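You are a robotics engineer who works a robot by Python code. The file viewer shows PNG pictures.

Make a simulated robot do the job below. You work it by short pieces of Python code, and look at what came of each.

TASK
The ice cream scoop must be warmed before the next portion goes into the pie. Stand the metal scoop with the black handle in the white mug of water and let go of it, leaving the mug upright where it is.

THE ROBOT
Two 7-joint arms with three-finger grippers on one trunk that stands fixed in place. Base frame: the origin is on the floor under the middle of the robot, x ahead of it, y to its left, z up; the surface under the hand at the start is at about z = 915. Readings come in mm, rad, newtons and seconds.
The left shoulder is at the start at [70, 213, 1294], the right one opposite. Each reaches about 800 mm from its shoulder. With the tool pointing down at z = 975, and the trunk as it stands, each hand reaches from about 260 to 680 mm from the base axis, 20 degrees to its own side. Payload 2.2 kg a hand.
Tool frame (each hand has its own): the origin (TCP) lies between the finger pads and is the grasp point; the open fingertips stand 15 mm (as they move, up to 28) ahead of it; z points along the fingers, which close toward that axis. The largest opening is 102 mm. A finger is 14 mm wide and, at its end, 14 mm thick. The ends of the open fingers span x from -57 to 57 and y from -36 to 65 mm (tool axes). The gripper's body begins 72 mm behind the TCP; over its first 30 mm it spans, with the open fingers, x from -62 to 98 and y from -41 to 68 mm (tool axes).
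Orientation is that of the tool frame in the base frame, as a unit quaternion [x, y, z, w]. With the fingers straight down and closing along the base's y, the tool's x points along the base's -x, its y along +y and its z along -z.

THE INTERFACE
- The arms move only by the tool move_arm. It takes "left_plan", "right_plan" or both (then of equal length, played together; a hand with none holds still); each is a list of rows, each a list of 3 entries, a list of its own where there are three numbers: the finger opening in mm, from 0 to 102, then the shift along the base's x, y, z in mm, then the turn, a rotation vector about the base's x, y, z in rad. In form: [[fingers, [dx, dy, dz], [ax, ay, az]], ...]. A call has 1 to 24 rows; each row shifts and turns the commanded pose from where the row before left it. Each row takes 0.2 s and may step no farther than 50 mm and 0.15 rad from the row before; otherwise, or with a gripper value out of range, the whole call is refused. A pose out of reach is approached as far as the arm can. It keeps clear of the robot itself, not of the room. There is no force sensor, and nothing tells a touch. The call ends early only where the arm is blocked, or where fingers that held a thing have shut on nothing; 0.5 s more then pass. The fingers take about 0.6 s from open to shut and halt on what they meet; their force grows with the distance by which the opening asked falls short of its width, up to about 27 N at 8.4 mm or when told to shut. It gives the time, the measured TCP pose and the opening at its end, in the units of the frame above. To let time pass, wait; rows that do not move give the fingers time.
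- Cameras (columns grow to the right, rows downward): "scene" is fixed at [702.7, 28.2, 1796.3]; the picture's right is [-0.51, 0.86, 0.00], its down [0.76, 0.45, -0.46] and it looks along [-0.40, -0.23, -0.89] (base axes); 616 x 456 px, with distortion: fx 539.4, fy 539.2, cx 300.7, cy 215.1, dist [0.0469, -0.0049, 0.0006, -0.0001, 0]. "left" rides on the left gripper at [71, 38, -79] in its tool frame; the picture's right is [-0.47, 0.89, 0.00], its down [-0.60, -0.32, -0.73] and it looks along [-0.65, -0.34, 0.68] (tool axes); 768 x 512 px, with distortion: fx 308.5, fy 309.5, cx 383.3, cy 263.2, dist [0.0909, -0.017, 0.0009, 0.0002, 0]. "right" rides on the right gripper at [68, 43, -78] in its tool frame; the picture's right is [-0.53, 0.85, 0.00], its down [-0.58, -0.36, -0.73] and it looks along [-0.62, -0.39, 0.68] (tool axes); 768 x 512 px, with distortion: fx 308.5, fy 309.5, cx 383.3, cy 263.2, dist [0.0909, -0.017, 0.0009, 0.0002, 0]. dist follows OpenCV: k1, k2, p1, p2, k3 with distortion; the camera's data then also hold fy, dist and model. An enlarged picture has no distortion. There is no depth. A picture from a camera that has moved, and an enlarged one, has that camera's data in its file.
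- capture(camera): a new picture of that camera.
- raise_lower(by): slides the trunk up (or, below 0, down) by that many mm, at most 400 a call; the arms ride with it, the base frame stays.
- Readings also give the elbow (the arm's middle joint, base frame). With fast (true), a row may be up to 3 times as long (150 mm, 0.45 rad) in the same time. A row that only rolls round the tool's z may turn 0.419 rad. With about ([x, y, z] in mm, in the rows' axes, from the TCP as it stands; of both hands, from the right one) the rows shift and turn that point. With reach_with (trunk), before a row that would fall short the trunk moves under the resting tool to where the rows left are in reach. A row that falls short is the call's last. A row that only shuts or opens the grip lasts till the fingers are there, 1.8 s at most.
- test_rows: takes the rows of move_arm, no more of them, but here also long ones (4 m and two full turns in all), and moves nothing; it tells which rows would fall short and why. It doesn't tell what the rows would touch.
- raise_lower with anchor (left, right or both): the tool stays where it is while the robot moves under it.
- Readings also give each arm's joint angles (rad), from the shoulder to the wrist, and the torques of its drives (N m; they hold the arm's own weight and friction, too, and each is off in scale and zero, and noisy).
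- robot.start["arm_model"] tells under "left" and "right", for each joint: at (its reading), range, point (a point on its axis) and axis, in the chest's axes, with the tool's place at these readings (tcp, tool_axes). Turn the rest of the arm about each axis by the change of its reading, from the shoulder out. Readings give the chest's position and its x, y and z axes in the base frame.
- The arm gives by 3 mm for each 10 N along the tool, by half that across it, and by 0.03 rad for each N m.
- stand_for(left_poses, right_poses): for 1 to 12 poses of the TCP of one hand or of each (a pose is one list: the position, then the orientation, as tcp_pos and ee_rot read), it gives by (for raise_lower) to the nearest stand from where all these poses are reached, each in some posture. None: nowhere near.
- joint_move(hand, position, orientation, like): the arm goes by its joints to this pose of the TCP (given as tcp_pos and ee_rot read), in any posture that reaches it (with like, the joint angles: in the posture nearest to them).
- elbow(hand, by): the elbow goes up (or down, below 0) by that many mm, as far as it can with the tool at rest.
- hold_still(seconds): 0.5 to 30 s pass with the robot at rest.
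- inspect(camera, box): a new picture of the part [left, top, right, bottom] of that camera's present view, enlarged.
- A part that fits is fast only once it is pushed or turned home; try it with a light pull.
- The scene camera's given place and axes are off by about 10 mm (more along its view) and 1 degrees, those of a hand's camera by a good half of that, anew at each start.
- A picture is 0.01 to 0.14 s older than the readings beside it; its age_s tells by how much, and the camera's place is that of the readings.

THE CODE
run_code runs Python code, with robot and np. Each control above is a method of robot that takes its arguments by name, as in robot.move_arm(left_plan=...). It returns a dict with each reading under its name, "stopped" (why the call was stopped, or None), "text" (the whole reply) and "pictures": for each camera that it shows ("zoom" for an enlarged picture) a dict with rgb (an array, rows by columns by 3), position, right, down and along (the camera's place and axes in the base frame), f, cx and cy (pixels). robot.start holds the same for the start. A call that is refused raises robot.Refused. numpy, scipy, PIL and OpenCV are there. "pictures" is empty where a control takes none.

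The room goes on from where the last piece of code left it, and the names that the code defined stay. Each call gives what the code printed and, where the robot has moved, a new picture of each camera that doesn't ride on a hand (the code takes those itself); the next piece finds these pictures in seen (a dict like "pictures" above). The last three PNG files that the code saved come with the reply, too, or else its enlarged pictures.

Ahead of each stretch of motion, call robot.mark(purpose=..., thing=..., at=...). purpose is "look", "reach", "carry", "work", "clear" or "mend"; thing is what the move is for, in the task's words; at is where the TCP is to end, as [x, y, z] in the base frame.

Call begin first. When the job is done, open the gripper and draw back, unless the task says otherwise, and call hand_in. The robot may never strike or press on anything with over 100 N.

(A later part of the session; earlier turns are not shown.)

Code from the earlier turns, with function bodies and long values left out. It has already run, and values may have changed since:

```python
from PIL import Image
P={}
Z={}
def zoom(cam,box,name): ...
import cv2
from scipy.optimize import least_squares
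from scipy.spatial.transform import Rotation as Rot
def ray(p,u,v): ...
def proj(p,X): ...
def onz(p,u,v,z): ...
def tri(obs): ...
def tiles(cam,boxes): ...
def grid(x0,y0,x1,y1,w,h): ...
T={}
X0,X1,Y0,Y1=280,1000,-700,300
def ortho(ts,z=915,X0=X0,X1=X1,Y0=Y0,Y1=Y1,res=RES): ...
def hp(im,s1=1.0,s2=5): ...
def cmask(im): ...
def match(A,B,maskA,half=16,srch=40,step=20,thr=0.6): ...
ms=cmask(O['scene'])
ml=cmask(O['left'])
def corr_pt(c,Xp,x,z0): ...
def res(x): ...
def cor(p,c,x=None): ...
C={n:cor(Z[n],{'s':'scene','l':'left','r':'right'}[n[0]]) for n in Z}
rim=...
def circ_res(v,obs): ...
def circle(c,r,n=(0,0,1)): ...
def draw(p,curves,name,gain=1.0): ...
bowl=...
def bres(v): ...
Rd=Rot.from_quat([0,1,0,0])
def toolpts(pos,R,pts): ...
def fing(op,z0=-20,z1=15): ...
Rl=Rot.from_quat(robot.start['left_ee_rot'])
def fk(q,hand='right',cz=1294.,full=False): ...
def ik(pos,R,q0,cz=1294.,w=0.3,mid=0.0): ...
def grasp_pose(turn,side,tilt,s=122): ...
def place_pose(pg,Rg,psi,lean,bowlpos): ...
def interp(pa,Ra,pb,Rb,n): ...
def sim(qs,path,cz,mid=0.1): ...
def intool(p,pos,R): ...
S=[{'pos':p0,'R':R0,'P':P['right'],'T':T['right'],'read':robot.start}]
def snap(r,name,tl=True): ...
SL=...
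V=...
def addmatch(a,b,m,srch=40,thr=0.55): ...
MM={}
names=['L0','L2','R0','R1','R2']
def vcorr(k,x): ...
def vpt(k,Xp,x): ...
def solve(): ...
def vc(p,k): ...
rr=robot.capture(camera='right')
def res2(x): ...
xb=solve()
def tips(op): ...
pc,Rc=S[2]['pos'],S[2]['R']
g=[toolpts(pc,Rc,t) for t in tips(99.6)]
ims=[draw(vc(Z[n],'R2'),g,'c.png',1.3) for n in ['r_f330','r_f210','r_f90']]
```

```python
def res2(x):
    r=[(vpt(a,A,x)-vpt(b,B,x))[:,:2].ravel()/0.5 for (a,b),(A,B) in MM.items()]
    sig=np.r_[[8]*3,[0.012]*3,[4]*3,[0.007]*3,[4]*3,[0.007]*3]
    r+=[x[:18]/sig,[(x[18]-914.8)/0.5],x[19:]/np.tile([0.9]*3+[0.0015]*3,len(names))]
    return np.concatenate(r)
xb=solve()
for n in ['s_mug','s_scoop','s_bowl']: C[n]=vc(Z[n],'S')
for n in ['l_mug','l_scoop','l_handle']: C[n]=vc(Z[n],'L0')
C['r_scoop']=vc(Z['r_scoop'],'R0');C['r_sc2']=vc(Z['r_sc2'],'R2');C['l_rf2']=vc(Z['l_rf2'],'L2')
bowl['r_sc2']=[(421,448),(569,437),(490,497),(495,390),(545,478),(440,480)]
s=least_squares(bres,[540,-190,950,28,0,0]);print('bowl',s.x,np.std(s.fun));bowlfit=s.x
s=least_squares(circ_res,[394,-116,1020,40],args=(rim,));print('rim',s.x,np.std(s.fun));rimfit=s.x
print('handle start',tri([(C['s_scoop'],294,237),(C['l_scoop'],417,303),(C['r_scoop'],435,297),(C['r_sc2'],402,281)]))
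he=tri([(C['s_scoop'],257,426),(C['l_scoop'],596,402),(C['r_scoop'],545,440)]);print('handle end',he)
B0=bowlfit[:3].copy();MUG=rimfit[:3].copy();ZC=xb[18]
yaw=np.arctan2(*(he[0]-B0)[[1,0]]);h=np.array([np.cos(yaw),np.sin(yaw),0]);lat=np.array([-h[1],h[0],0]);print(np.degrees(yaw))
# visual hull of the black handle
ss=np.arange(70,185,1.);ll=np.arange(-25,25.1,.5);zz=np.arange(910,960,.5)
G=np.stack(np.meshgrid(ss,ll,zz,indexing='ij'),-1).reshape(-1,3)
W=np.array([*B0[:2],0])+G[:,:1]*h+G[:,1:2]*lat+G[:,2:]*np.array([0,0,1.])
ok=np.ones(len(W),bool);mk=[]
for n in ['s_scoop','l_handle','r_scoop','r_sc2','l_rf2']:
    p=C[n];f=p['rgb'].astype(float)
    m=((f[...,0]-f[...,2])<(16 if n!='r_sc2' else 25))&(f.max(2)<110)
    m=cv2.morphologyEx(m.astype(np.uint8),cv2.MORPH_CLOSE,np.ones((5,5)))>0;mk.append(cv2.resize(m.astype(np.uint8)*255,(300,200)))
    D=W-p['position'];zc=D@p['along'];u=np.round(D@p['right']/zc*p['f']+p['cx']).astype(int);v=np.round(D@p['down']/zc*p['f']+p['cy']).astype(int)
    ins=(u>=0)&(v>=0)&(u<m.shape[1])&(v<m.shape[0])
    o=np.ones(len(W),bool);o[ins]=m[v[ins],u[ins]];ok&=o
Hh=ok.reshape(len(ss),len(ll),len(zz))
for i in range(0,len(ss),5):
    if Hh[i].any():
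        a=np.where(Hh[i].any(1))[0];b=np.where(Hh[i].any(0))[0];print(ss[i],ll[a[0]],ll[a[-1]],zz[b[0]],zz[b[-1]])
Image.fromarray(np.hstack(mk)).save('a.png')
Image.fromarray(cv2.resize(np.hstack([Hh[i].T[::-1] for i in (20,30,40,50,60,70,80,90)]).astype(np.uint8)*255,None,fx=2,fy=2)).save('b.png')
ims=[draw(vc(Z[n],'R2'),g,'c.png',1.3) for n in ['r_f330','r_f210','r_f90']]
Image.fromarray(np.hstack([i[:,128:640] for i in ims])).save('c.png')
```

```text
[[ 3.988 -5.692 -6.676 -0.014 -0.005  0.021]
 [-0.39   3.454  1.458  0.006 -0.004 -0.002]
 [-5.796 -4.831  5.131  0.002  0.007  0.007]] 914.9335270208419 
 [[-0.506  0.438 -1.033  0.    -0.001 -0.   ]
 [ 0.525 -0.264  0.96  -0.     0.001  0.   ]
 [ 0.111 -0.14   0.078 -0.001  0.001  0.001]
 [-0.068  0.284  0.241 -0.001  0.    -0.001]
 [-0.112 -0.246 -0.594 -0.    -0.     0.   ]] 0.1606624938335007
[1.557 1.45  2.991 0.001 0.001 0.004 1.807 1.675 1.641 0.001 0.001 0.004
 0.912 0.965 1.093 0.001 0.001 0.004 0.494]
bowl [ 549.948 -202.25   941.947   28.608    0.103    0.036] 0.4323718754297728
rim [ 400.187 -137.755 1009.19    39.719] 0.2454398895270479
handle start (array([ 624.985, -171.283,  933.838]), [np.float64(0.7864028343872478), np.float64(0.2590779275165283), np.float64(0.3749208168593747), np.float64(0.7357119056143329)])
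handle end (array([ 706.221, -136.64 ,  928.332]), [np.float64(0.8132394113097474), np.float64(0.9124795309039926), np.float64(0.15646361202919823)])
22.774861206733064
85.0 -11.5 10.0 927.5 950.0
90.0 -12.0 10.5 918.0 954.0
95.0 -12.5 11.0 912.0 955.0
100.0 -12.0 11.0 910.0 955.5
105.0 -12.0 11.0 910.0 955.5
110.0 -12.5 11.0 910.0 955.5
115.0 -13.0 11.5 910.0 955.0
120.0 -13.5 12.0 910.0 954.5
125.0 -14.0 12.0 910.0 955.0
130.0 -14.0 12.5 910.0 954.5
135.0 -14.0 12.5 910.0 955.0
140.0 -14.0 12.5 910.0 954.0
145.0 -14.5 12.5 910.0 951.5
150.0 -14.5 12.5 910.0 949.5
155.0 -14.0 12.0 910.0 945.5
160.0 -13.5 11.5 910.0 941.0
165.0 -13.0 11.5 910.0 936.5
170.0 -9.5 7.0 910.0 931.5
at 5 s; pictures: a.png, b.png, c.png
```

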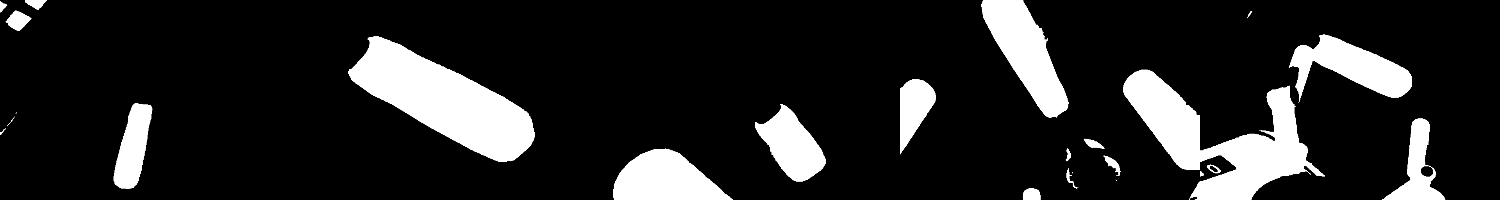

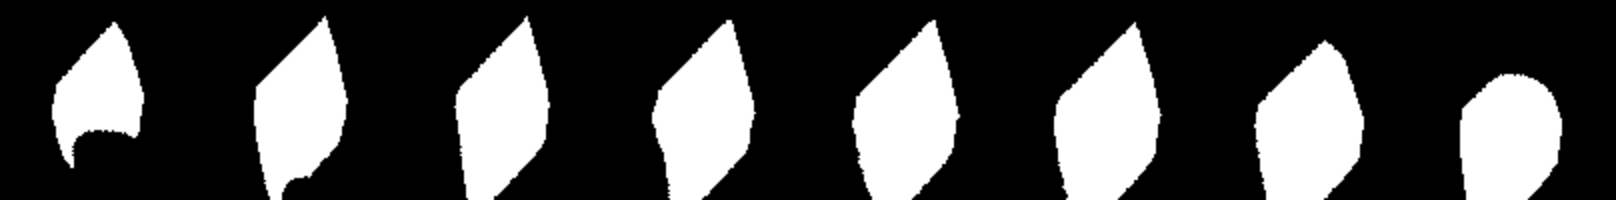

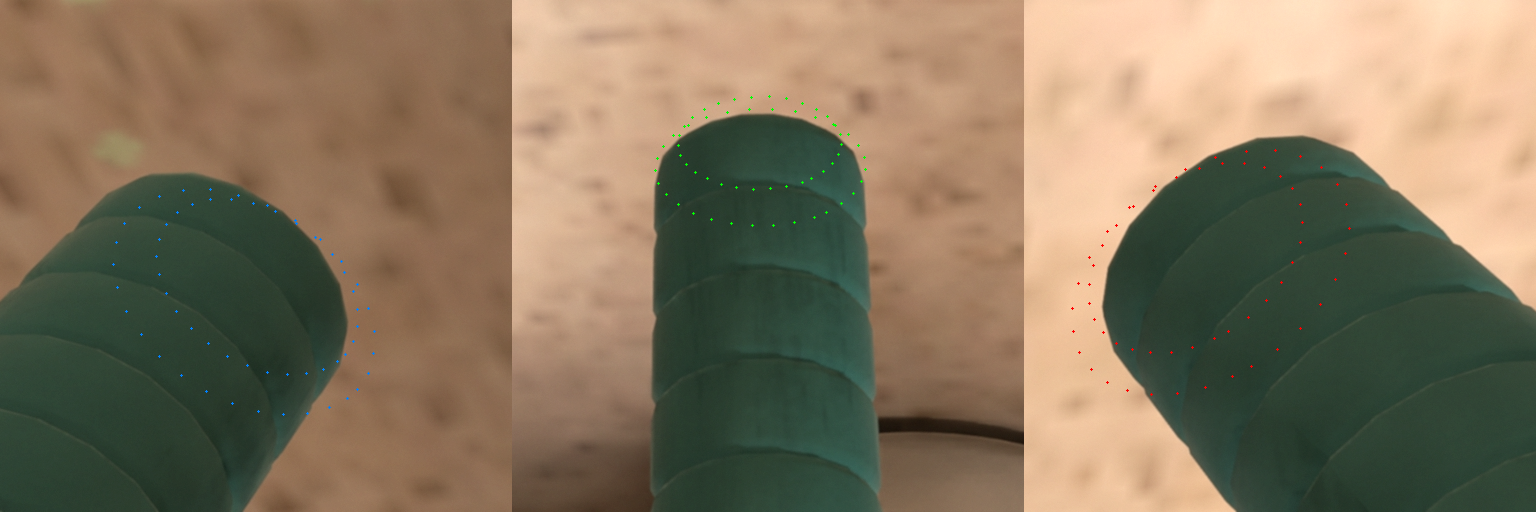

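```python
Rg=Rot.from_rotvec(-lat*np.radians(5))*Rot.from_rotvec([0,0,yaw+np.pi])*Rd
c=B0+h*122+lat*(6.5-0.8);c[2]=930
pg=c-Rg.apply([0,0,17.3]);print(pg,pg-pc,(Rg*Rc.inv()).as_rotvec())
def rows_from(p,R,path,ops):
    rows=[]
    if np.isscalar(ops): ops=[ops]*len(path)
    for (p2,R2),o in zip(path,ops):
        rows.append([float(o),[float(v) for v in p2-p],[float(v) for v in (R2*R.inv()).as_rotvec()]]);p,R=p2,R2
    return rows
d=pg-pc
path=[(pc+d*np.array([a,a,b]),Rg) for a,b in [(.45,.22),(.8,.5),(1,.75),(1,.92),(1,1)]]
rows=rows_from(pc,Rc,path,[90,80,72,72,72])
print(robot.test_rows(right_plan=rows)['text'])
print(ik(pg,Rg,np.array(S[2]['read']['right_joint angles']),cz=1204))
```

```text
[ 658.84  -150.351  947.234] [ 16.34    2.549 -58.766] [-0.003 -0.     0.   ]
every row is in reach
(array([ 1.31 , -0.247,  0.675,  0.489,  2.463,  1.609, -0.464]), np.float64(0.0010788751287509823))
at 5 s; pictures: scene
```

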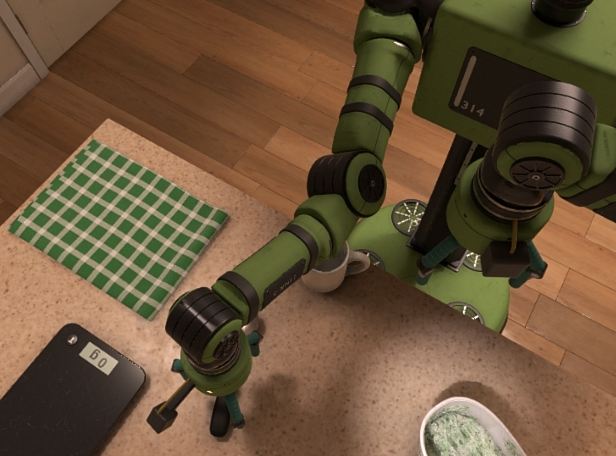

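```python
robot.mark(purpose='reach',thing='metal scoop with the black handle',at=[float(v) for v in pg])
rows=rows_from(np.array([643.0,-153.0,1005.3]),Rc,path,[90,80,72,72,72])
r=robot.move_arm(right_plan=rows)
print(r['text'],r['stopped'],r['pictures'].keys())
S.append(snap(r,'r3',False))
zoom('left',[290,205,400,295],'l_rf3');
```

```text
t: 6.5
left_tcp_pos: [411.3, 45.2, 1238.7]
left_ee_rot: [0.0, 1.0, 0.001, -0.001]
left_gripper_width: 100.0
left_joint angles: [2.03, 0.344, -1.335, 1.555, -1.114, 1.939, -1.791]
left_joint torques: [12.34, 1.47, 5.82, -2.57, 0.09, 0.06, -0.01]
left_elbow: [328.9, 288.5, 1341.7]
right_tcp_pos: [657.7, -150.2, 947.8]
right_ee_rot: [0.98, 0.197, 0.042, -0.009]
right_gripper_width: 70.1
right_joint angles: [1.306, -0.255, 0.688, 0.506, 2.45, 1.616, -0.471]
right_joint torques: [17.94, 0.06, -3.18, 4.06, 0.17, -0.31, 0.12]
right_elbow: [361.9, -154.6, 1146.0]
right joints allow a turn about the tool's z of: [3.491, -2.618]
trunk travel left (down, up): [-741.0, 199.0]
chest position: [0.1, -0.1, 1203.9]
chest axes: [[1.0, 0.0, 0.0], [0.0, 1.0, 0.0], [0.0, 0.0, 1.0]] None dict_keys([])
l_rf3 (512, 768, 3) {'position': array([ 338.6,   80.9, 1317.6]), 'right': array([ 0.465,  0.885, -0.   ]), 'down': array([ 0.603, -0.317,  0.732]), 'along': array([ 0.648, -0.341, -0.681]), 'f': 1765.5, 'cx': 601.0, 'cy': 330.8, 'age_s': 0.026}
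at 7 s; pictures: scene, r3.png, l_rf3.png
```

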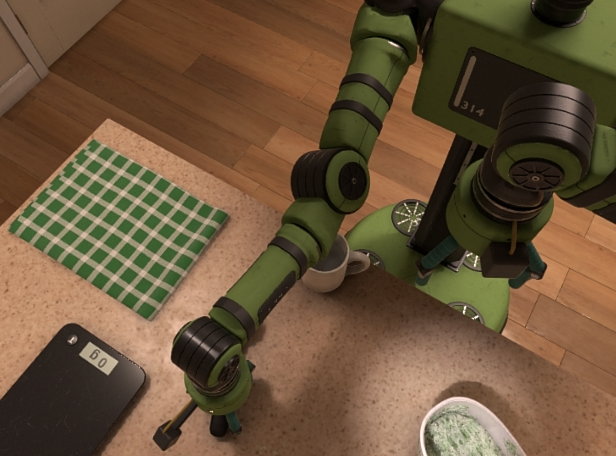

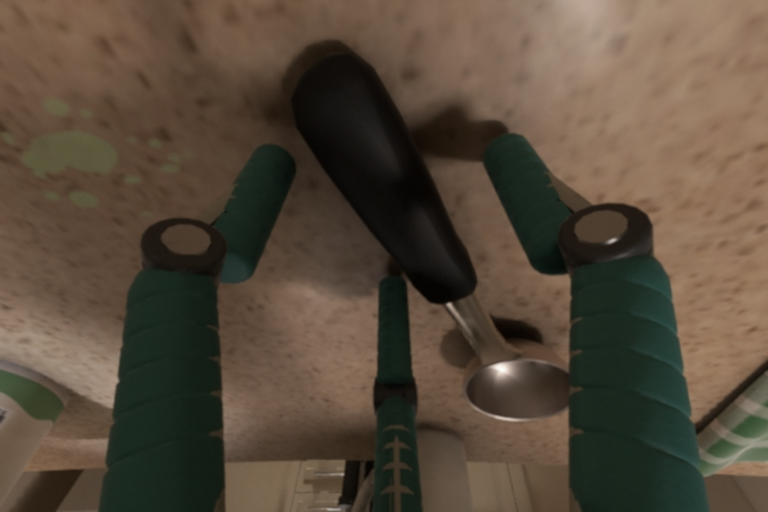

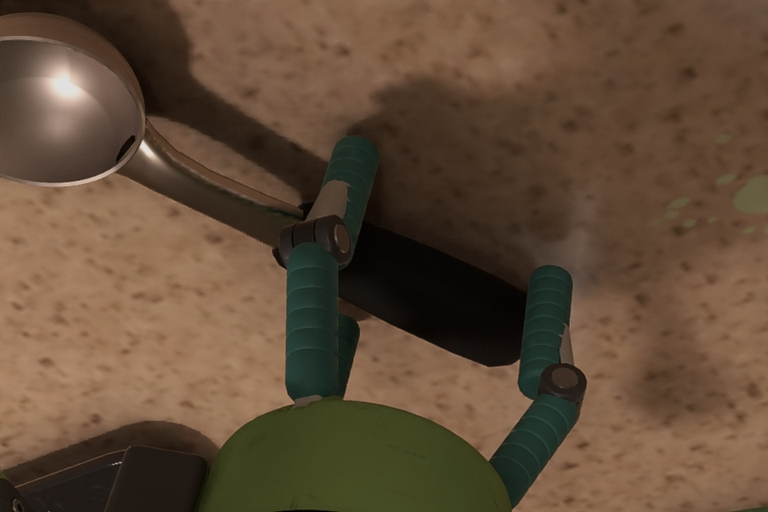

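```python
def hc(p,cam,R):
    c={'left':6,'right':12}[cam];t=R.apply(xb[c:c+3]);Rr=Rot.from_rotvec(R.apply(xb[c+3:c+6]))
    q=dict(p);q['position']=p['position']+t
    for a in['right','down','along']: q[a]=Rr.apply(p[a])
    return q
pc,Rc=S[3]['pos'],S[3]['R']
a=hc(S[3]['P'],'right',Rc);b=hc(Z['l_rf3'],'left',Rl)
for u,v in [((393,286),(356,155)),((274,163),(549,281)),((507,153),(339,330))]:
    X,e=tri([(a,*u),(b,*v)]);print(X,e[0],Rc.inv().apply(X-pc),(X-B0)@h,(X-B0)@lat)
```

```text
[ 616.788 -144.83   921.357] 0.10900703962708697 [-37.796 -20.735  23.31 ] 83.85677376001757 27.069209762519762
[ 685.561 -116.302  927.381] 0.5699527193926941 [ 36.901 -20.474  23.693] 158.31113319642614 26.74949602210914
[ 676.516 -190.494  924.134] 0.21098666483328787 [-0.25  44.461 23.684] 121.2507191278861 -38.1562181829873
at 7 s; pictures: none, as the robot has not moved
```

```python
r=robot.move_arm(right_plan=[[50,[0,0,0],[0,0,0]],[0,[0,0,0],[0,0,0]]])
print(r['text'],r['stopped'])
S.append(snap(r,'r4',False))
zoom('left',[270,195,400,295],'l_rf4');
```

```text
t: 7.6
left_tcp_pos: [411.2, 45.1, 1238.6]
left_ee_rot: [0.0, 1.0, 0.001, -0.001]
left_gripper_width: 100.0
left_joint angles: [2.03, 0.344, -1.335, 1.555, -1.114, 1.939, -1.791]
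left_joint torques: [12.46, 1.73, 5.93, -2.37, 0.1, 0.03, -0.01]
left_elbow: [328.9, 288.5, 1341.7]
right_tcp_pos: [657.7, -150.2, 947.9]
right_ee_rot: [0.98, 0.196, 0.043, -0.007]
right_gripper_width: 35.4
right_joint angles: [1.299, -0.262, 0.684, 0.524, 2.445, 1.618, -0.475]
right_joint torques: [18.66, 0.0, -3.04, 3.93, 0.23, -0.21, 0.14]
right_elbow: [361.6, -152.6, 1145.2]
right joints allow a turn about the tool's z of: [3.491, -2.618]
trunk travel left (down, up): [-741.0, 199.0]
chest position: [-0.0, -0.2, 1203.9]
chest axes: [[1.0, 0.0, 0.0], [0.0, 1.0, 0.0], [0.0, 0.0, 1.0]] None
l_rf4 (512, 768, 3) {'position': array([ 338.6,   80.8, 1317.6]), 'right': array([0.466, 0.885, 0.   ]), 'down': array([ 0.603, -0.317,  0.732]), 'along': array([ 0.648, -0.341, -0.682]), 'f': 1589.7, 'cx': 629.3, 'cy': 348.8, 'age_s': 0.03}
at 8 s; pictures: scene, r4.png, l_rf4.png
```

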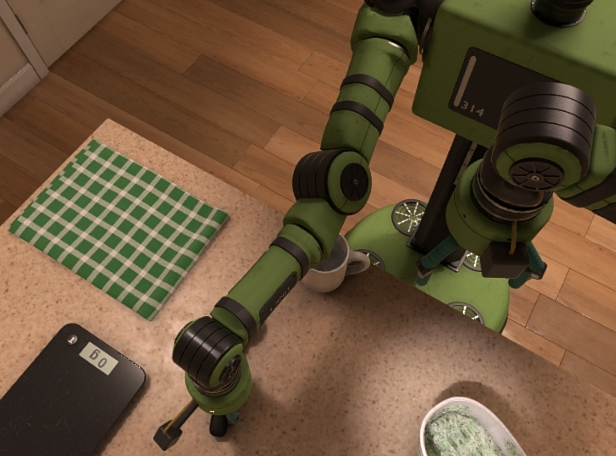

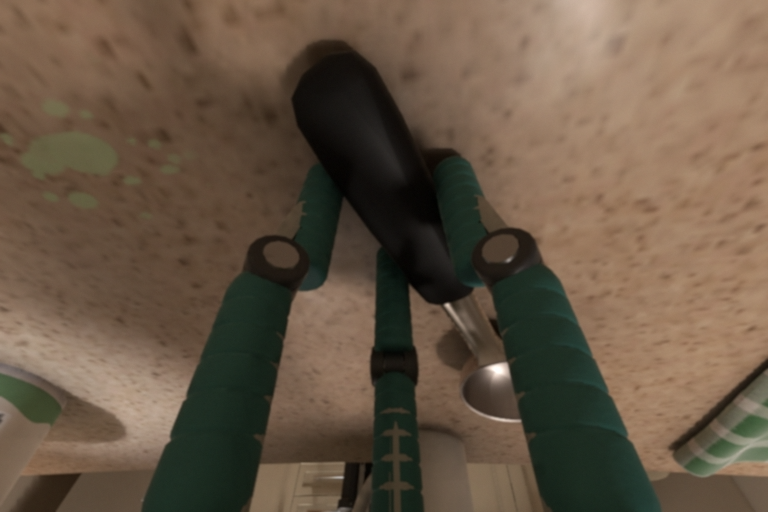

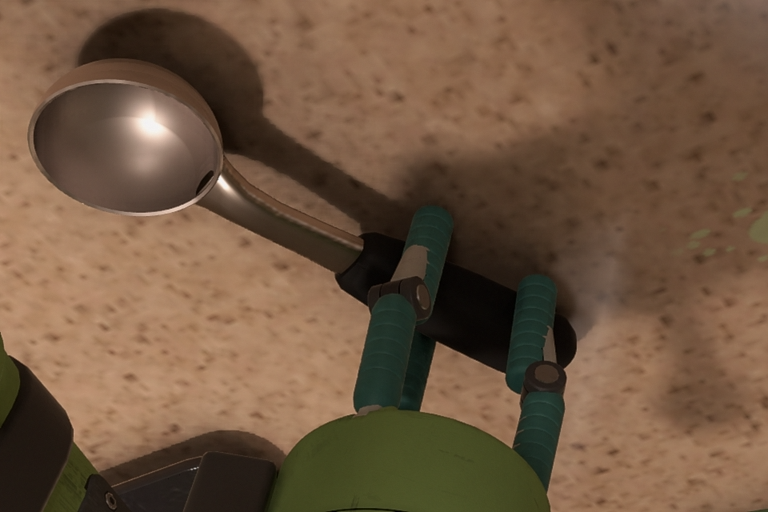

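```python
pc,Rc=S[4]['pos'],S[4]['R']
el0=np.radians(-5.6)
for Hl in [130,160,190]:
    for psi in [-50,-40,-30,-20]:
        ps=np.radians(psi);u=np.array([np.cos(ps),np.sin(ps),0])
        bf=np.array([*MUG[:2],ZC+35])-10*u
        pf,Rf=place_pose(pc,Rc,ps,np.radians(30),bf)
        pl_=pc+[0,0,Hl]
        path=interp(pl_,Rc,pf+[0,0,110],Rf,14)+interp(pf+[0,0,110],Rf,pf,Rf,4)+interp(pf,Rf,pf-Rf.apply([0,0,60])+[0,0,30],Rf,3)
        print(Hl,psi,robot.test_rows(right_plan=rows_from(pl_,Rc,path,0))['text'])
```

```text
130 -50 right hand would fall short: row 3 (row 3: the arm would meet the robot's body; short by 15.0 mm and 0.105 rad; another posture of the arm reaches the last pose; with reach_with the robot looks for a place from which the rows are in reach)
130 -40 right hand would fall short: row 3 (row 3: the arm would meet the robot's body; short by 14.0 mm and 0.105 rad; another posture of the arm reaches the last pose; with reach_with the robot looks for a place from which the rows are in reach)
130 -30 right hand would fall short: row 3, 5 (row 3: the arm would meet the robot's body; short by 13.0 mm and 0.087 rad; another posture of the arm reaches the last pose; with reach_with the robot looks for a place from which the rows are in reach)
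130 -20 right hand would fall short: row 3, 5 (row 3: the arm would meet the robot's body; short by 8.0 mm and 0.052 rad; another posture of the arm reaches the last pose; with reach_with the robot looks for a place from which the rows are in reach)
160 -50 right hand would fall short: row 3 (row 3: the arm would meet the robot's body; short by 15.0 mm and 0.105 rad; another posture of the arm reaches the last pose; with reach_with the robot looks for a place from which the rows are in reach)
160 -40 right hand would fall short: row 3 (row 3: the arm would meet the robot's body; short by 14.0 mm and 0.105 rad; another posture of the arm reaches the last pose; with reach_with the robot looks for a place from which the rows are in reach)
160 -30 right hand would fall short: row 3, 5 (row 3: the arm would meet the robot's body; short by 14.0 mm and 0.087 rad; another posture of the arm reaches the last pose; with reach_with the robot looks for a place from which the rows are in reach)
160 -20 right hand would fall short: row 3 (row 3: the arm would meet the robot's body; short by 16.0 mm and 0.087 rad; another posture of the arm reaches the last pose; with reach_with the robot looks for a place from which the rows are in reach)
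190 -50 right hand would fall short: row 3 (row 3: the arm would meet the robot's body; short by 15.0 mm and 0.105 rad; another posture of the arm reaches the last pose; with reach_with the robot looks for a place from which the rows are in reach)
190 -40 right hand would fall short: row 3 (row 3: the arm would meet the robot's body; short by 13.0 mm and 0.105 rad; another posture of the arm reaches the last pose; with reach_with the robot looks for a place from which the rows are in reach)
190 -30 right hand would fall short: row 3 (row 3: the arm would meet the robot's body; short by 13.0 mm and 0.087 rad; another posture of the arm reaches the last pose; with reach_with the robot looks for a place from which the rows are in reach)
190 -20 right hand would fall short: row 3, 6, 7, 8, 9, 10, 11, 12, 13, 14, 16, 17, 18, 19, 20, 21 (row 3: the arm would meet the robot's body; short by 12.0 mm and 0.07 rad; another posture of the arm reaches the last pose; with reach_with the robot looks for a place from which the rows are in reach)
at 8 s; pictures: scene
```

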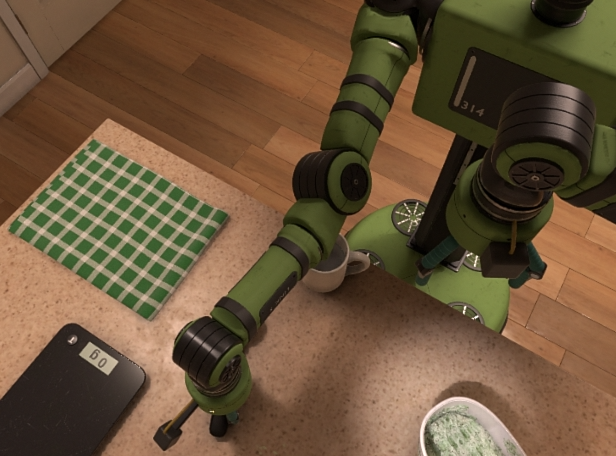

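```python
def carry_path(pa,Ra,pb,dyaw,dpitch,n,ey=1,ep=1,et=1,bow=0,bz=0):
    out=[]
    for t in np.linspace(0,1,n+1)[1:]:
        f=lambda e: t+e*t*(1-t)
        R=Rot.from_rotvec([0,0,dyaw*f(ey)])*Rot.from_rotvec(-lat*dpitch*f(ep))*Ra
        out.append((pa+(pb-pa)*f(et)+4*t*(1-t)*np.array([0,-bow,bz]),R))
    return out
Hl=170;psi=-38
ps=np.radians(psi);u=np.array([np.cos(ps),np.sin(ps),0])
bf=np.array([*MUG[:2],ZC+35])-10*u
pf,Rf=place_pose(pc,Rc,ps,np.radians(30),bf);pl_=pc+[0,0,Hl]
for ey,ep,et,bow in [(0,0,0,0),(0,0,0,40),(0,0,0,80),(1,0,0,0),(1,0,0,40),(1,0,0,80),(0,0,-1,0),(0,0,-1,40),(1,0,-1,40),(1,1,-1,40),(1,-1,0,40),(1,-1,-1,40),(0,1,0,40),(1,0,-1,80),(0,0,1,40)]:
    path=carry_path(pl_,Rc,pf+[0,0,110],ps-yaw,np.radians(60)-el0,16,ey,ep,et,bow)+interp(pf+[0,0,110],Rf,pf,Rf,4)+interp(pf,Rf,pf-Rf.apply([0,0,60])+[0,0,30],Rf,3)
    print(ey,ep,et,bow,robot.test_rows(right_plan=rows_from(pl_,Rc,path,0))['text'][:150])
```

```text
0 0 0 0 right hand would fall short: row 3, 5, 6, 7, 8, 9, 10, 11, 12, 13, 14, 15, 16, 20, 21, 22, 23 (row 3: the arm would meet the robot's body; short by 6.
0 0 0 40 right hand would fall short: row 4, 7, 8, 9, 10, 11, 12, 13, 14, 15, 16, 17, 18, 19, 20, 21, 22 (row 4: the arm would meet the robot's body; short by 
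0 0 0 80 right hand would fall short: row 7, 8, 9, 10, 11, 12, 13, 14, 15, 16, 17, 18, 19, 20, 21, 22, 23 (row 7: the arm would meet the robot's body; short by
1 0 0 0 right hand would fall short: row 3, 6 (row 3: the arm would meet the robot's body; short by 7.0 mm and 0.07 rad; another posture of the arm reaches th
1 0 0 40 right hand would fall short: row 4 (row 4: the arm would meet the robot's body; short by 14.0 mm and 0.105 rad; another posture of the arm reaches the
1 0 0 80 right hand would fall short: row 5 (row 5: the arm would meet the robot's body; short by 15.0 mm and 0.105 rad; another posture of the arm reaches the
0 0 -1 0 right hand would fall short: row 5, 7, 8, 9, 10, 11, 12, 13, 14, 15, 16, 19, 20, 21, 22, 23 (row 5: the arm would meet the robot's body; short by 8.0 
0 0 -1 40 right hand would fall short: row 6, 10, 11, 12, 13 (row 6: the arm would meet the robot's body; short by 10.0 mm and 0.087 rad; another posture of the
1 0 -1 40 right hand would fall short: row 5 (row 5: the arm would meet the robot's body; short by 8.0 mm and 0.105 rad; another posture of the arm reaches the 
1 1 -1 40 every row is in reach
1 -1 0 40 right hand would fall short: row 5, 8, 9, 10, 11, 12, 13, 14, 15, 16 (row 5: the arm would meet the robot's body; short by 7.0 mm and 0.052 rad; anoth
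1 -1 -1 40 right hand would fall short: row 7 (row 7: the arm would meet the robot's body; short by 5.0 mm and 0.035 rad; another posture of the arm reaches the 
0 1 0 40 right hand would fall short: row 3, 4, 5, 6, 7, 8, 9, 10, 11, 12, 13, 14, 15, 16, 17, 18, 19, 20, 21, 22, 23 (row 3: the arm would meet the robot's bo
1 0 -1 80 right hand would fall short: row 7 (row 7: the arm would meet the robot's body; short by 12.0 mm and 0.105 rad; another posture of the arm reaches the
0 0 1 40 right hand would fall short: row 5, 6, 7, 8, 9, 10, 11, 12, 13, 14, 15, 16, 17, 18, 19, 20, 21, 22, 23 (row 5: the arm would meet the robot's body; sh
at 8 s; pictures: scene
```

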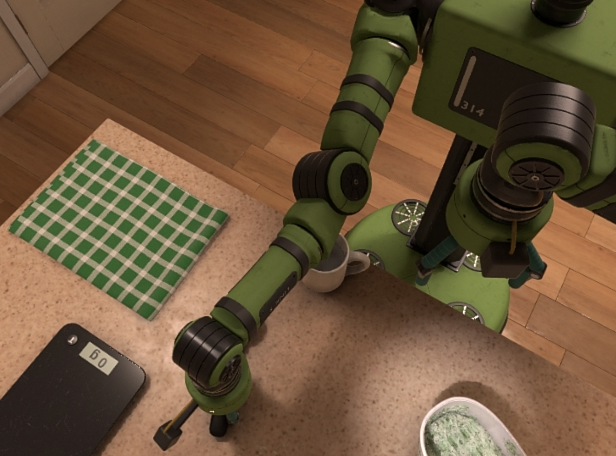

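```python
robot.mark(purpose='carry',thing='metal scoop with the black handle',at=[float(v) for v in pf])
r=robot.raise_lower(by=170)
print(r['text'],r['stopped'])
S.append(snap(r,'r5',False))
L5=robot.capture(camera='left')['pictures']['left'];Image.fromarray(L5['rgb']).save('l5.png')
zoom('left',[270,195,400,295],'l_rf5');
```

```text
t: 10.4
left_tcp_pos: [411.3, 46.1, 1405.8]
left_ee_rot: [0.0, 1.0, 0.001, -0.002]
left_gripper_width: 100.0
left_joint angles: [2.03, 0.344, -1.335, 1.555, -1.114, 1.939, -1.792]
left_joint torques: [12.93, 1.55, 6.22, -2.36, 0.18, 0.11, 0.0]
left_elbow: [328.6, 289.5, 1507.6]
right_tcp_pos: [659.1, -149.9, 1114.9]
right_ee_rot: [0.98, 0.196, 0.042, -0.007]
right_gripper_width: 35.4
right_joint angles: [1.292, -0.258, 0.66, 0.529, 2.47, 1.623, -0.473]
right_joint torques: [19.64, 0.13, -3.31, 4.73, 0.13, -0.27, 0.16]
right_elbow: [360.9, -153.6, 1313.9]
trunk travel left (down, up): [-911.0, 29.0]
chest position: [-0.6, 0.3, 1373.5]
chest axes: [[1.0, 0.0, -0.0006], [0.0, 1.0, 0.0], [0.0006, 0.0, 1.0]] None
l_rf5 (512, 768, 3) {'position': array([ 339.9,   81.8, 1486.6]), 'right': array([ 0.466,  0.885, -0.001]), 'down': array([ 0.605, -0.318,  0.73 ]), 'along': array([ 0.646, -0.341, -0.683]), 'f': 1589.7, 'cx': 629.3, 'cy': 348.8, 'age_s': 0.029}
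at 10 s; pictures: scene, r5.png, l5.png, l_rf5.png
```

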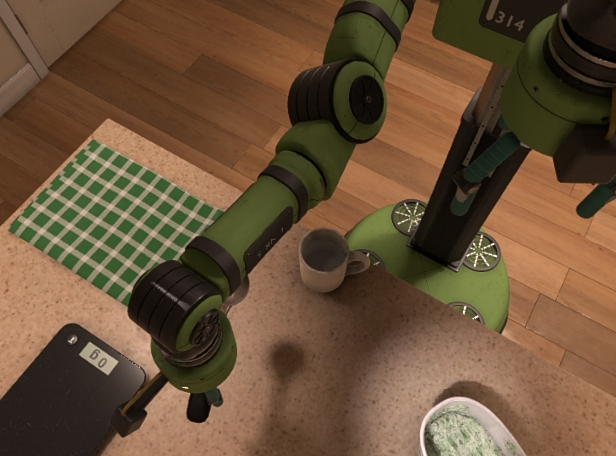

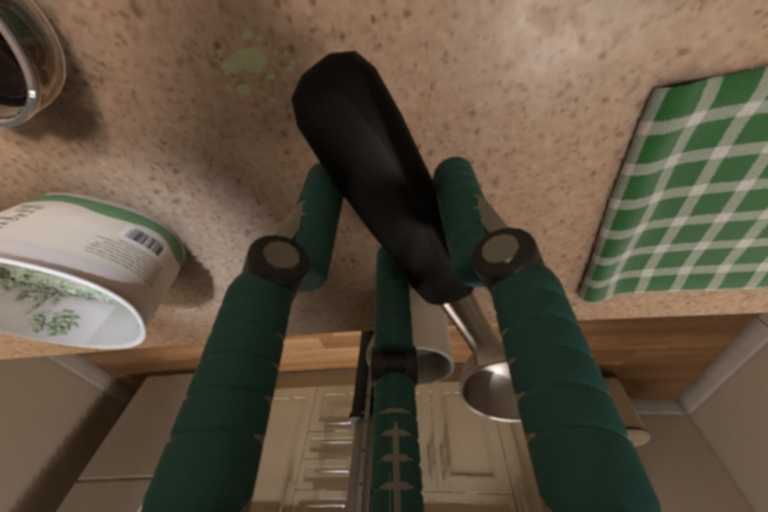

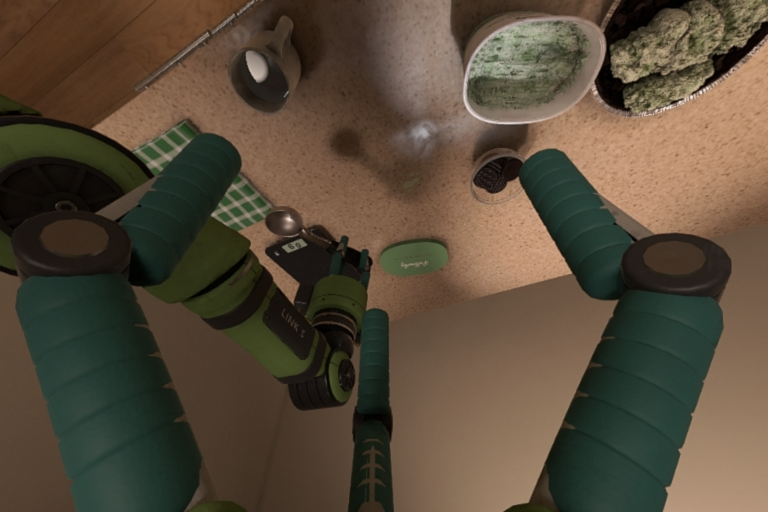

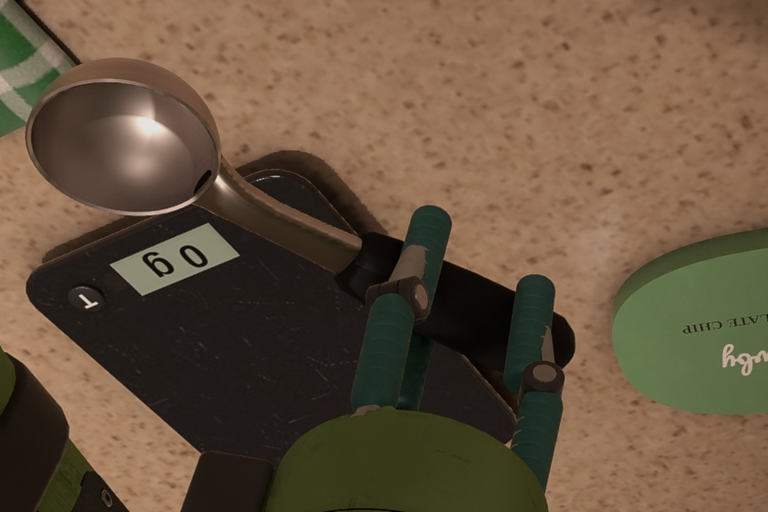

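```python
pc,Rc=S[5]['pos'],S[5]['R']
C['l5']=hc(Z['l_rf5'],'left',Rl);C['r5']=hc(S[5]['P'],'right',Rc)
C['l4']=hc(Z['l_rf4'],'left',Rl);C['r4']=hc(S[4]['P'],'right',Rc)
bowl={'l5':[(26,140),(105,78),(221,160),(130,215),(55,192),(190,108),(195,203),(50,95)],'r5':[(460,388),(470,371),(500,362),(472,410),(500,421),(515,422)]}
s=least_squares(bres,[550,-200,1110,28,0.1,0]);print('bowl',s.x,np.std(s.fun),Rc.inv().apply(s.x[:3]-pc))
bowl={'l4':[(28,140),(107,79),(224,160),(132,215),(57,192),(192,109),(197,203),(52,96)],'r4':[(461,388),(471,371),(500,362),(473,410),(500,420),(515,422)]}
s4=least_squares(bres,[550,-200,940,28,0.1,0]);print('bowl',s4.x,np.std(s4.fun),S[4]['R'].inv().apply(s4.x[:3]-S[4]['pos']))
print('from lying',S[4]['R'].inv().apply(B0-S[4]['pos']))
Bt=(Rc.inv().apply(s.x[:3]-pc)+S[4]['R'].inv().apply(s4.x[:3]-S[4]['pos']))/2
qc=np.array(r['right_joint angles'])
for psi in [-35,-42]:
    ps=np.radians(psi);u=np.array([np.cos(ps),np.sin(ps),0])
    Rf=Rot.from_rotvec([0,0,ps-yaw])*Rot.from_rotvec(-lat*(np.radians(60)-el0))*Rc
    pa=np.array([*MUG[:2],MUG[2]+28.6+22])-3*u-Rf.apply(Bt)
    qa,e=ik(pa,Rf,np.array([-0.05,-0.05,-0.7,2.25,1.9,1.55,0.85]),cz=1373.5);print(psi,pa,qa,e)
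    for t in np.linspace(0,1,9):
        p,R,pts,_=fk(qc+(qa-qc)*t,cz=1373.5,full=True);print('   ',p.round(),(p+R.apply(Bt)).round(),pts[3].round())
    for ey,ep,et,bow,bz in [(1,1,-1,0,0),(1,1,-1,40,0),(1,1,-1,70,0),(1,1,-.5,40,0),(1,0.7,-1,40,0),(1,1,-1,40,-15),(1,1,-1,40,15)]:
        cp=carry_path(pc,Rc,pa,ps-yaw,np.radians(60)-el0,22,ey,ep,et,bow,bz)
        path=cp+[(pa-[0,0,110]-7*u,Rf),(pa-[0,0,80]-Rf.apply([0,0,60]),Rf)]
        print(ey,ep,et,bow,bz,robot.test_rows(right_plan=rows_from(pc,Rc,path,0))['text'][:120])
for p,R in carry_path(pc,Rc,pa,ps-yaw,np.radians(60)-el0,11,1,1,-1,40,0): print(p.round(),(p+R.apply(Bt)).round())
```

```text
bowl [ 549.055 -201.425 1109.314   28.76     0.096    0.061] 0.4824359339497849 [-121.433    5.235   -4.74 ]
bowl [ 548.786 -201.164  942.049   28.651    0.097    0.059] 0.4814676651982303 [-120.192    5.151   -4.603]
from lying [-119.548    6.601   -4.439]
-35 [ 437.217 -157.741 1172.102] [ 0.    -0.078 -0.669  2.276  1.966  1.567  0.76 ] 8.705027646453225e-05
    [ 657. -150. 1116.] [ 548. -202. 1110.] [ 360. -153. 1314.]
    [ 653. -224. 1096.] [ 534. -247. 1090.] [ 348. -156. 1270.]
    [ 640. -275. 1094.] [ 520. -277. 1076.] [ 329. -159. 1228.]
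    [ 623. -298. 1104.] [ 508. -290. 1068.] [ 303. -161. 1189.]
    [ 602. -296. 1119.] [ 497. -286. 1061.] [ 271. -163. 1153.]
    [ 575. -272. 1134.] [ 483. -265. 1055.] [ 233. -165. 1123.]
    [ 539. -234. 1147.] [ 465. -231. 1052.] [ 190. -167. 1099.]
    [ 492. -193. 1159.] [ 437. -185. 1052.] [ 142. -169. 1083.]
    [ 437. -158. 1172.] [ 398. -136. 1060.] [  92. -172. 1074.]
1 1 -1 0 0 right hand would fall short: row 4, 6, 7, 8, 9, 10, 11, 12, 13, 14, 15, 16, 17, 18, 19, 20, 21, 22, 23, 24 (row 4: the a
1 1 -1 40 0 right hand would fall short: row 5 (row 5: the arm would meet the robot's body; short by 5.0 mm and 0.105 rad; another p
1 1 -1 70 0 every row is in reach
1 1 -0.5 40 0 right hand would fall short: row 4 (row 4: the arm would meet the robot's body; short by 4.0 mm and 0.052 rad; another p
1 0.7 -1 40 0 every row is in reach
1 1 -1 40 -15 right hand would fall short: row 5 (row 5: the arm would meet the robot's body; short by 5.0 mm and 0.105 rad; another p
1 1 -1 40 15 right hand would fall short: row 5 (row 5: the arm would meet the robot's body; short by 3.0 mm and 0.052 rad; another p
-42 [ 434.505 -162.104 1172.102] [ 0.025 -0.138 -0.662  2.206  1.862  1.622  0.804] 8.644195102599414e-05
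    [ 657. -150. 1116.] [ 548. -202. 1110.] [ 360. -153. 1314.]
    [ 651. -220. 1095.] [ 532. -244. 1091.] [ 348. -154. 1271.]
    [ 637. -268. 1093.] [ 517. -270. 1078.] [ 329. -154. 1230.]
    [ 619. -290. 1102.] [ 503. -280. 1069.] [ 304. -154. 1192.]
    [ 597. -288. 1117.] [ 491. -274. 1061.] [ 273. -154. 1157.]
    [ 570. -265. 1132.] [ 477. -255. 1055.] [ 236. -154. 1127.]
    [ 534. -231. 1146.] [ 459. -222. 1051.] [ 194. -154. 1104.]
    [ 488. -194. 1159.] [ 433. -181. 1052.] [ 148. -154. 1087.]
    [ 435. -162. 1172.] [ 398. -136. 1060.] [  99. -154. 1078.]
1 1 -1 0 0 right hand would fall short: row 4, 5 (row 4: the arm would meet the robot's body; short by 4.0 mm and 0.122 rad; anothe
1 1 -1 40 0 every row is in reach
1 1 -1 70 0 right hand would fall short: row 6 (row 6: the arm would meet the robot's body; short by 9.0 mm and 0.105 rad; another p
1 1 -0.5 40 0 right hand would fall short: row 4 (row 4: the arm would meet the robot's body; short by 7.0 mm and 0.105 rad; another p
1 0.7 -1 40 0 right hand would fall short: row 5 (row 5: the arm would meet the robot's body; short by 5.0 mm and 0.105 rad; another p
1 1 -1 40 -15 right hand would fall short: row 4 (row 4: the arm would meet the robot's body; short by 2.0 mm and 0.052 rad; another p
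1 1 -1 40 15 right hand would fall short: row 5 (row 5: the arm would meet the robot's body; short by 6.0 mm and 0.122 rad; another p
[ 657. -163. 1115.] [ 543. -191. 1086.]
[ 652. -174. 1117.] [ 542. -182. 1067.]
[ 642. -183. 1119.] [ 542. -174. 1052.]
[ 629. -189. 1122.] [ 541. -169. 1042.]
[ 613. -192. 1127.] [ 537. -166. 1036.]
[ 592. -193. 1132.] [ 529. -164. 1033.]
[ 568. -192. 1138.] [ 514. -162. 1034.]
[ 540. -188. 1145.] [ 494. -159. 1037.]
[ 509. -182. 1153.] [ 468. -154. 1043.]
[ 473. -173. 1162.] [ 436. -146. 1050.]
[ 435. -162. 1172.] [ 398. -136. 1060.]
at 10 s; pictures: scene
```

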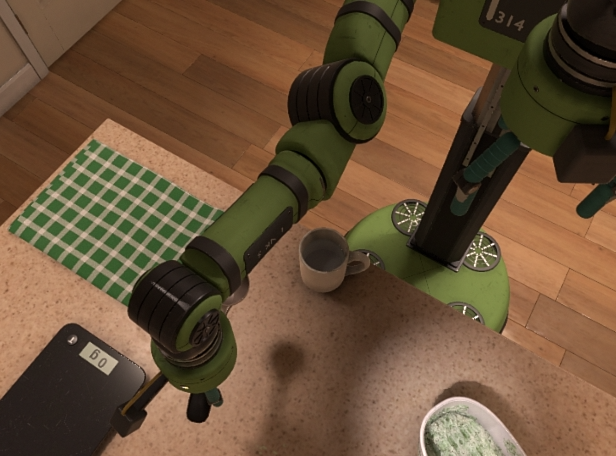

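```python
psi=-35;ps=np.radians(psi);u=np.array([np.cos(ps),np.sin(ps),0])
Rf=Rot.from_rotvec([0,0,ps-yaw])*Rot.from_rotvec(-lat*(np.radians(60)-el0))*Rc
pa=np.array([*MUG[:2],MUG[2]+28.6+32])-3*u-Rf.apply(Bt)
pf=np.array([*MUG[:2],ZC+35])-10*u-Rf.apply(Bt)
for P_ in (pa,pf):
    print(P_)
    for q1 in [-0.5,-0.25,0,0.25,0.5]:
        q,e=ik(P_,Rf,np.array([q1,-0.05,-0.7-q1,2.25,1.9+q1,1.55+q1,0.85+q1]),cz=1373.5);print(q,round(e,2),fk(q,cz=1373.5,full=True)[2][3].round())
qa,e=ik(pa,Rf,np.array([0.05,-0.05,-0.7,2.25,2.0,1.6,0.85]),cz=1373.5);print(qa)
for t in np.linspace(0.6,1,9):
    p,R,pts,_=fk(qc+(qa-qc)*t,cz=1373.5,full=True);b=p+R.apply(Bt);print('   ',p.round(),b.round(),(np.linalg.norm(circle(MUG,39)-b,axis=1).min()-28.7).round(),pts[5].round())
```

```text
[ 437.217 -157.741 1182.102]
[-0.176 -0.371 -0.53   2.293  1.85   1.244  0.603] 0.0 [  45.  -90. 1098.]
[-0.132 -0.302 -0.559  2.293  1.874  1.327  0.629] 0.0 [  56. -109. 1089.]
[ 0.026 -0.084 -0.675  2.293  1.969  1.596  0.728] 0.0 [  99. -170. 1075.]
[ 0.243  0.144 -0.853  2.293  2.121  1.895  0.883] 0.0 [ 160. -235. 1085.]
[ 0.315  0.202 -0.916  2.293  2.178  1.977  0.94 ] 0.0 [ 179. -252. 1094.]
[ 431.483 -153.726 1062.246]
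[-0.368 -0.37  -0.381  2.023  1.707  0.929  1.026] 0.0 [  -6.  -94. 1105.]
[-0.268 -0.168 -0.513  2.023  1.814  1.165  1.078] 0.0 [  15. -149. 1082.]
[-0.125  0.042 -0.684  2.023  1.942  1.424  1.163] 0.0 [  54. -208. 1071.]
[ 0.082  0.242 -0.916  2.023  2.111  1.699  1.297] 0.0 [ 111. -263. 1078.]
[ 0.353  0.386 -1.211  2.023  2.337  1.951  1.495] 0.0 [ 179. -302. 1105.]
[ 0.057 -0.046 -0.699  2.293  1.989  1.643  0.748]
    [ 583. -280. 1148.] [ 489. -272. 1072.] 108.0 [ 494. -124. 1263.]
    [ 570. -267. 1154.] [ 482. -260. 1070.] 96.0 [ 471. -109. 1258.]
    [ 556. -252. 1159.] [ 475. -247. 1069.] 82.0 [ 447.  -95. 1254.]
    [ 540. -236. 1163.] [ 467. -231. 1067.] 66.0 [ 421.  -82. 1251.]
    [ 523. -219. 1167.] [ 457. -214. 1066.] 51.0 [ 393.  -70. 1249.]
    [ 503. -202. 1171.] [ 445. -195. 1065.] 36.0 [ 364.  -59. 1247.]
    [ 483. -186. 1174.] [ 431. -176. 1065.] 28.0 [ 334.  -51. 1248.]
    [ 460. -171. 1178.] [ 415. -156. 1067.] 31.0 [ 303.  -45. 1250.]
    [ 437. -158. 1182.] [ 398. -136. 1070.] 42.0 [ 273.  -42. 1253.]
at 10 s; pictures: none, as the robot has not moved
```

```python
robot.mark(purpose='carry',thing='metal scoop with the black handle',at=[float(v) for v in pf])
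r=robot.joint_move(hand='right',position=[float(v) for v in pa],orientation=[float(v) for v in Rf.as_quat()],like=[float(v) for v in qa])
print(r['text'],r['stopped'])
S.append(snap(r,'r6',False))
L6=robot.capture(camera='left')['pictures']['left'];Image.fromarray(L6['rgb']).save('l6.png')
zoom('scene',[260,200,400,330],'s_6');
```

```text
Traceback (most recent call last):
  File "code29", line 3, in <module>
    r=robot.joint_move(hand='right',position=[float(v) for v in pa],orientation=[float(v) for v in Rf.as_quat()],like=[float(v) for v in qa])
Refused: it found no way there; nothing moved
at 10 s; pictures: scene
```

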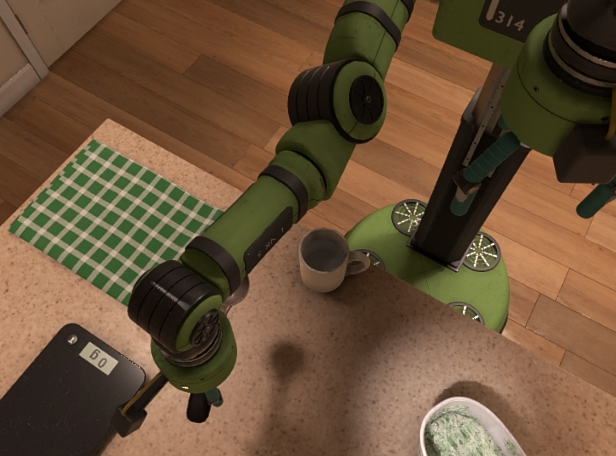

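```python
import itertools,time
t0=time.time();good=[]
def ends(psi,hgt=32):
    ps=np.radians(psi);u=np.array([np.cos(ps),np.sin(ps),0])
    Rf=Rot.from_rotvec([0,0,ps-yaw])*Rot.from_rotvec(-lat*(np.radians(60)-el0))*Rc
    return ps,u,Rf,np.array([*MUG[:2],MUG[2]+28.6+hgt])-3*u-Rf.apply(Bt),np.array([*MUG[:2],ZC+35])-10*u-Rf.apply(Bt)
for psi,ey,ep,et,bow in itertools.product([-40],[1,1.4],[0.4,0.7,1],[-1],[50,80,110,140]):
    ps,u,Rf,pa,pf=ends(psi)
    cp=carry_path(pc,Rc,pa,ps-yaw,np.radians(60)-el0,22,ey,ep,et,bow,0)
    path=cp+[(pf,Rf),(pf+[0,0,30]-Rf.apply([0,0,60]),Rf)]
    rows=rows_from(pc,Rc,path,0)
    tx=robot.test_rows(right_plan=rows)['text']
    cl=min(np.linalg.norm(circle(MUG,39)-(p+R.apply(Bt)),axis=1).min()-28.7 for p,R in cp)
    print(psi,ey,ep,et,bow,'clr %.0f rot %.3f'%(cl,max(np.linalg.norm(x[2]) for x in rows)),tx[:135].replace('right hand would fall short',''))
print(time.time()-t0)
```

```text
-40 1 0.4 -1 50 clr 21 rot 0.121 every row is in reach
-40 1 0.4 -1 80 clr 22 rot 0.121 every row is in reach
-40 1 0.4 -1 110 clr 24 rot 0.121 : row 13 (row 13: the arm would meet the robot's body; short by 9.0 mm and 0.052 rad; another posture of the
-40 1 0.4 -1 140 clr 24 rot 0.121 : row 13 (row 13: the arm would meet the robot's body; short by 11.0 mm and 0.052 rad; another posture of th
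-40 1 0.7 -1 50 clr 19 rot 0.130 every row is in reach
-40 1 0.7 -1 80 clr 21 rot 0.130 every row is in reach
-40 1 0.7 -1 110 clr 22 rot 0.130 : row 12 (row 12: the arm would meet the robot's body; short by 10.0 mm and 0.052 rad; another posture of th
-40 1 0.7 -1 140 clr 24 rot 0.130 : row 12 (row 12: the arm would meet the robot's body; short by 8.0 mm and 0.052 rad; another posture of the
-40 1 1 -1 50 clr 19 rot 0.141 : row 5 (row 5: the arm would meet the robot's body; short by 3.0 mm and 0.052 rad; another posture of the a
-40 1 1 -1 80 clr 21 rot 0.141 : row 5 (row 5: the arm would meet the robot's body; short by 4.0 mm and 0.052 rad; another posture of the a
-40 1 1 -1 110 clr 21 rot 0.141 every row is in reach
-40 1 1 -1 140 clr 23 rot 0.141 : row 12 (row 12: the arm would meet the robot's body; short by 8.0 mm and 0.052 rad; another posture of the
-40 1.4 0.4 -1 50 clr 21 rot 0.137 every row is in reach
-40 1.4 0.4 -1 80 clr 22 rot 0.137 every row is in reach
-40 1.4 0.4 -1 110 clr 24 rot 0.137 every row is in reach
-40 1.4 0.4 -1 140 clr 24 rot 0.137 : row 12 (row 12: the arm would meet the robot's body; short by 10.0 mm and 0.052 rad; another posture of th
-40 1.4 0.7 -1 50 clr 20 rot 0.145 : row 5 (row 5: the arm would meet the robot's body; short by 5.0 mm and 0.105 rad; another posture of the a
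-40 1.4 0.7 -1 80 clr 21 rot 0.145 every row is in reach
-40 1.4 0.7 -1 110 clr 22 rot 0.145 : row 12 (row 12: the arm would meet the robot's body; short by 11.0 mm and 0.07 rad; another posture of the
-40 1.4 0.7 -1 140 clr 24 rot 0.145 every row is in reach
-40 1.4 1 -1 50 clr 19 rot 0.155 every row is in reach
-40 1.4 1 -1 80 clr 21 rot 0.155 every row is in reach
-40 1.4 1 -1 110 clr 21 rot 0.155 every row is in reach
-40 1.4 1 -1 140 clr 23 rot 0.155 : row 13 (row 13: the arm would meet the robot's body; short by 13.0 mm and 0.052 rad; another posture of th
10.496399164199829
at 10 s; pictures: scene
```

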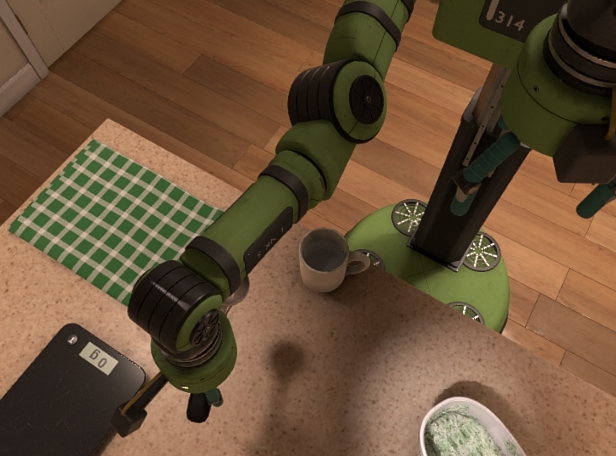

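```python
ps,u,Rf,pa,pf=ends(-40)
fine=carry_path(pc,Rc,pa,ps-yaw,np.radians(60)-el0,220,1,0.5,-1,65,0)
cp=[fine[i-1] for i in list(range(10,201,10))+[208,214,218,220]]
rows=rows_from(pc,Rc,cp,0)
tx=robot.test_rows(right_plan=rows)['text'];print(tx)
if tx.startswith('every'):
    robot.mark(purpose='carry',thing='metal scoop with the black handle',at=[float(v) for v in pf])
    r=robot.move_arm(right_plan=rows)
    print(r['text'],r['stopped'],pa,Rf.as_quat())
    S.append(snap(r,'r6',False))
    L6=robot.capture(camera='left')['pictures']['left'];Image.fromarray(L6['rgb']).save('l6.png')
    zoom('scene',[260,200,400,330],'s_6');
```

```text
every row is in reach
t: 16.4
left_tcp_pos: [410.1, 44.3, 1409.1]
left_ee_rot: [0.0, 1.0, 0.001, -0.001]
left_gripper_width: 100.0
left_joint angles: [2.028, 0.344, -1.335, 1.557, -1.115, 1.939, -1.791]
left_joint torques: [12.14, 2.11, 5.89, -2.43, 0.06, 0.04, -0.01]
left_elbow: [330.2, 289.7, 1511.8]
right_tcp_pos: [435.0, -161.3, 1183.9]
right_ee_rot: [0.766, -0.281, 0.544, 0.197]
right_gripper_width: 35.0
right_joint angles: [0.038, -0.124, -0.675, 2.25, 1.89, 1.632, 0.759]
right_joint torques: [6.16, -3.63, -1.79, 5.59, -1.13, -1.22, 0.12]
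right_elbow: [103.5, -156.8, 1079.9]
right joints allow a turn about the tool's z of: [0.175, -3.84]
trunk travel left (down, up): [-911.0, 29.0]
chest position: [-0.5, -0.6, 1375.2]
chest axes: [[1.0, 0.0, 0.0], [0.0, 1.0, 0.0], [0.0, 0.0, 1.0]] None [ 435.334 -160.892 1182.102] [ 0.767 -0.281  0.542  0.198]
s_6 (456, 616, 3) {'position': array([ 702.7,   28.2, 1796.3]), 'right': array([-0.509,  0.861,  0.   ]), 'down': array([ 0.764,  0.452, -0.46 ]), 'along': array([-0.396, -0.234, -0.888]), 'f': 1893.6, 'cx': 205.3, 'cy': 52.9, 'age_s': 0.078}
at 16 s; pictures: scene, r6.png, l6.png, s_6.png
```

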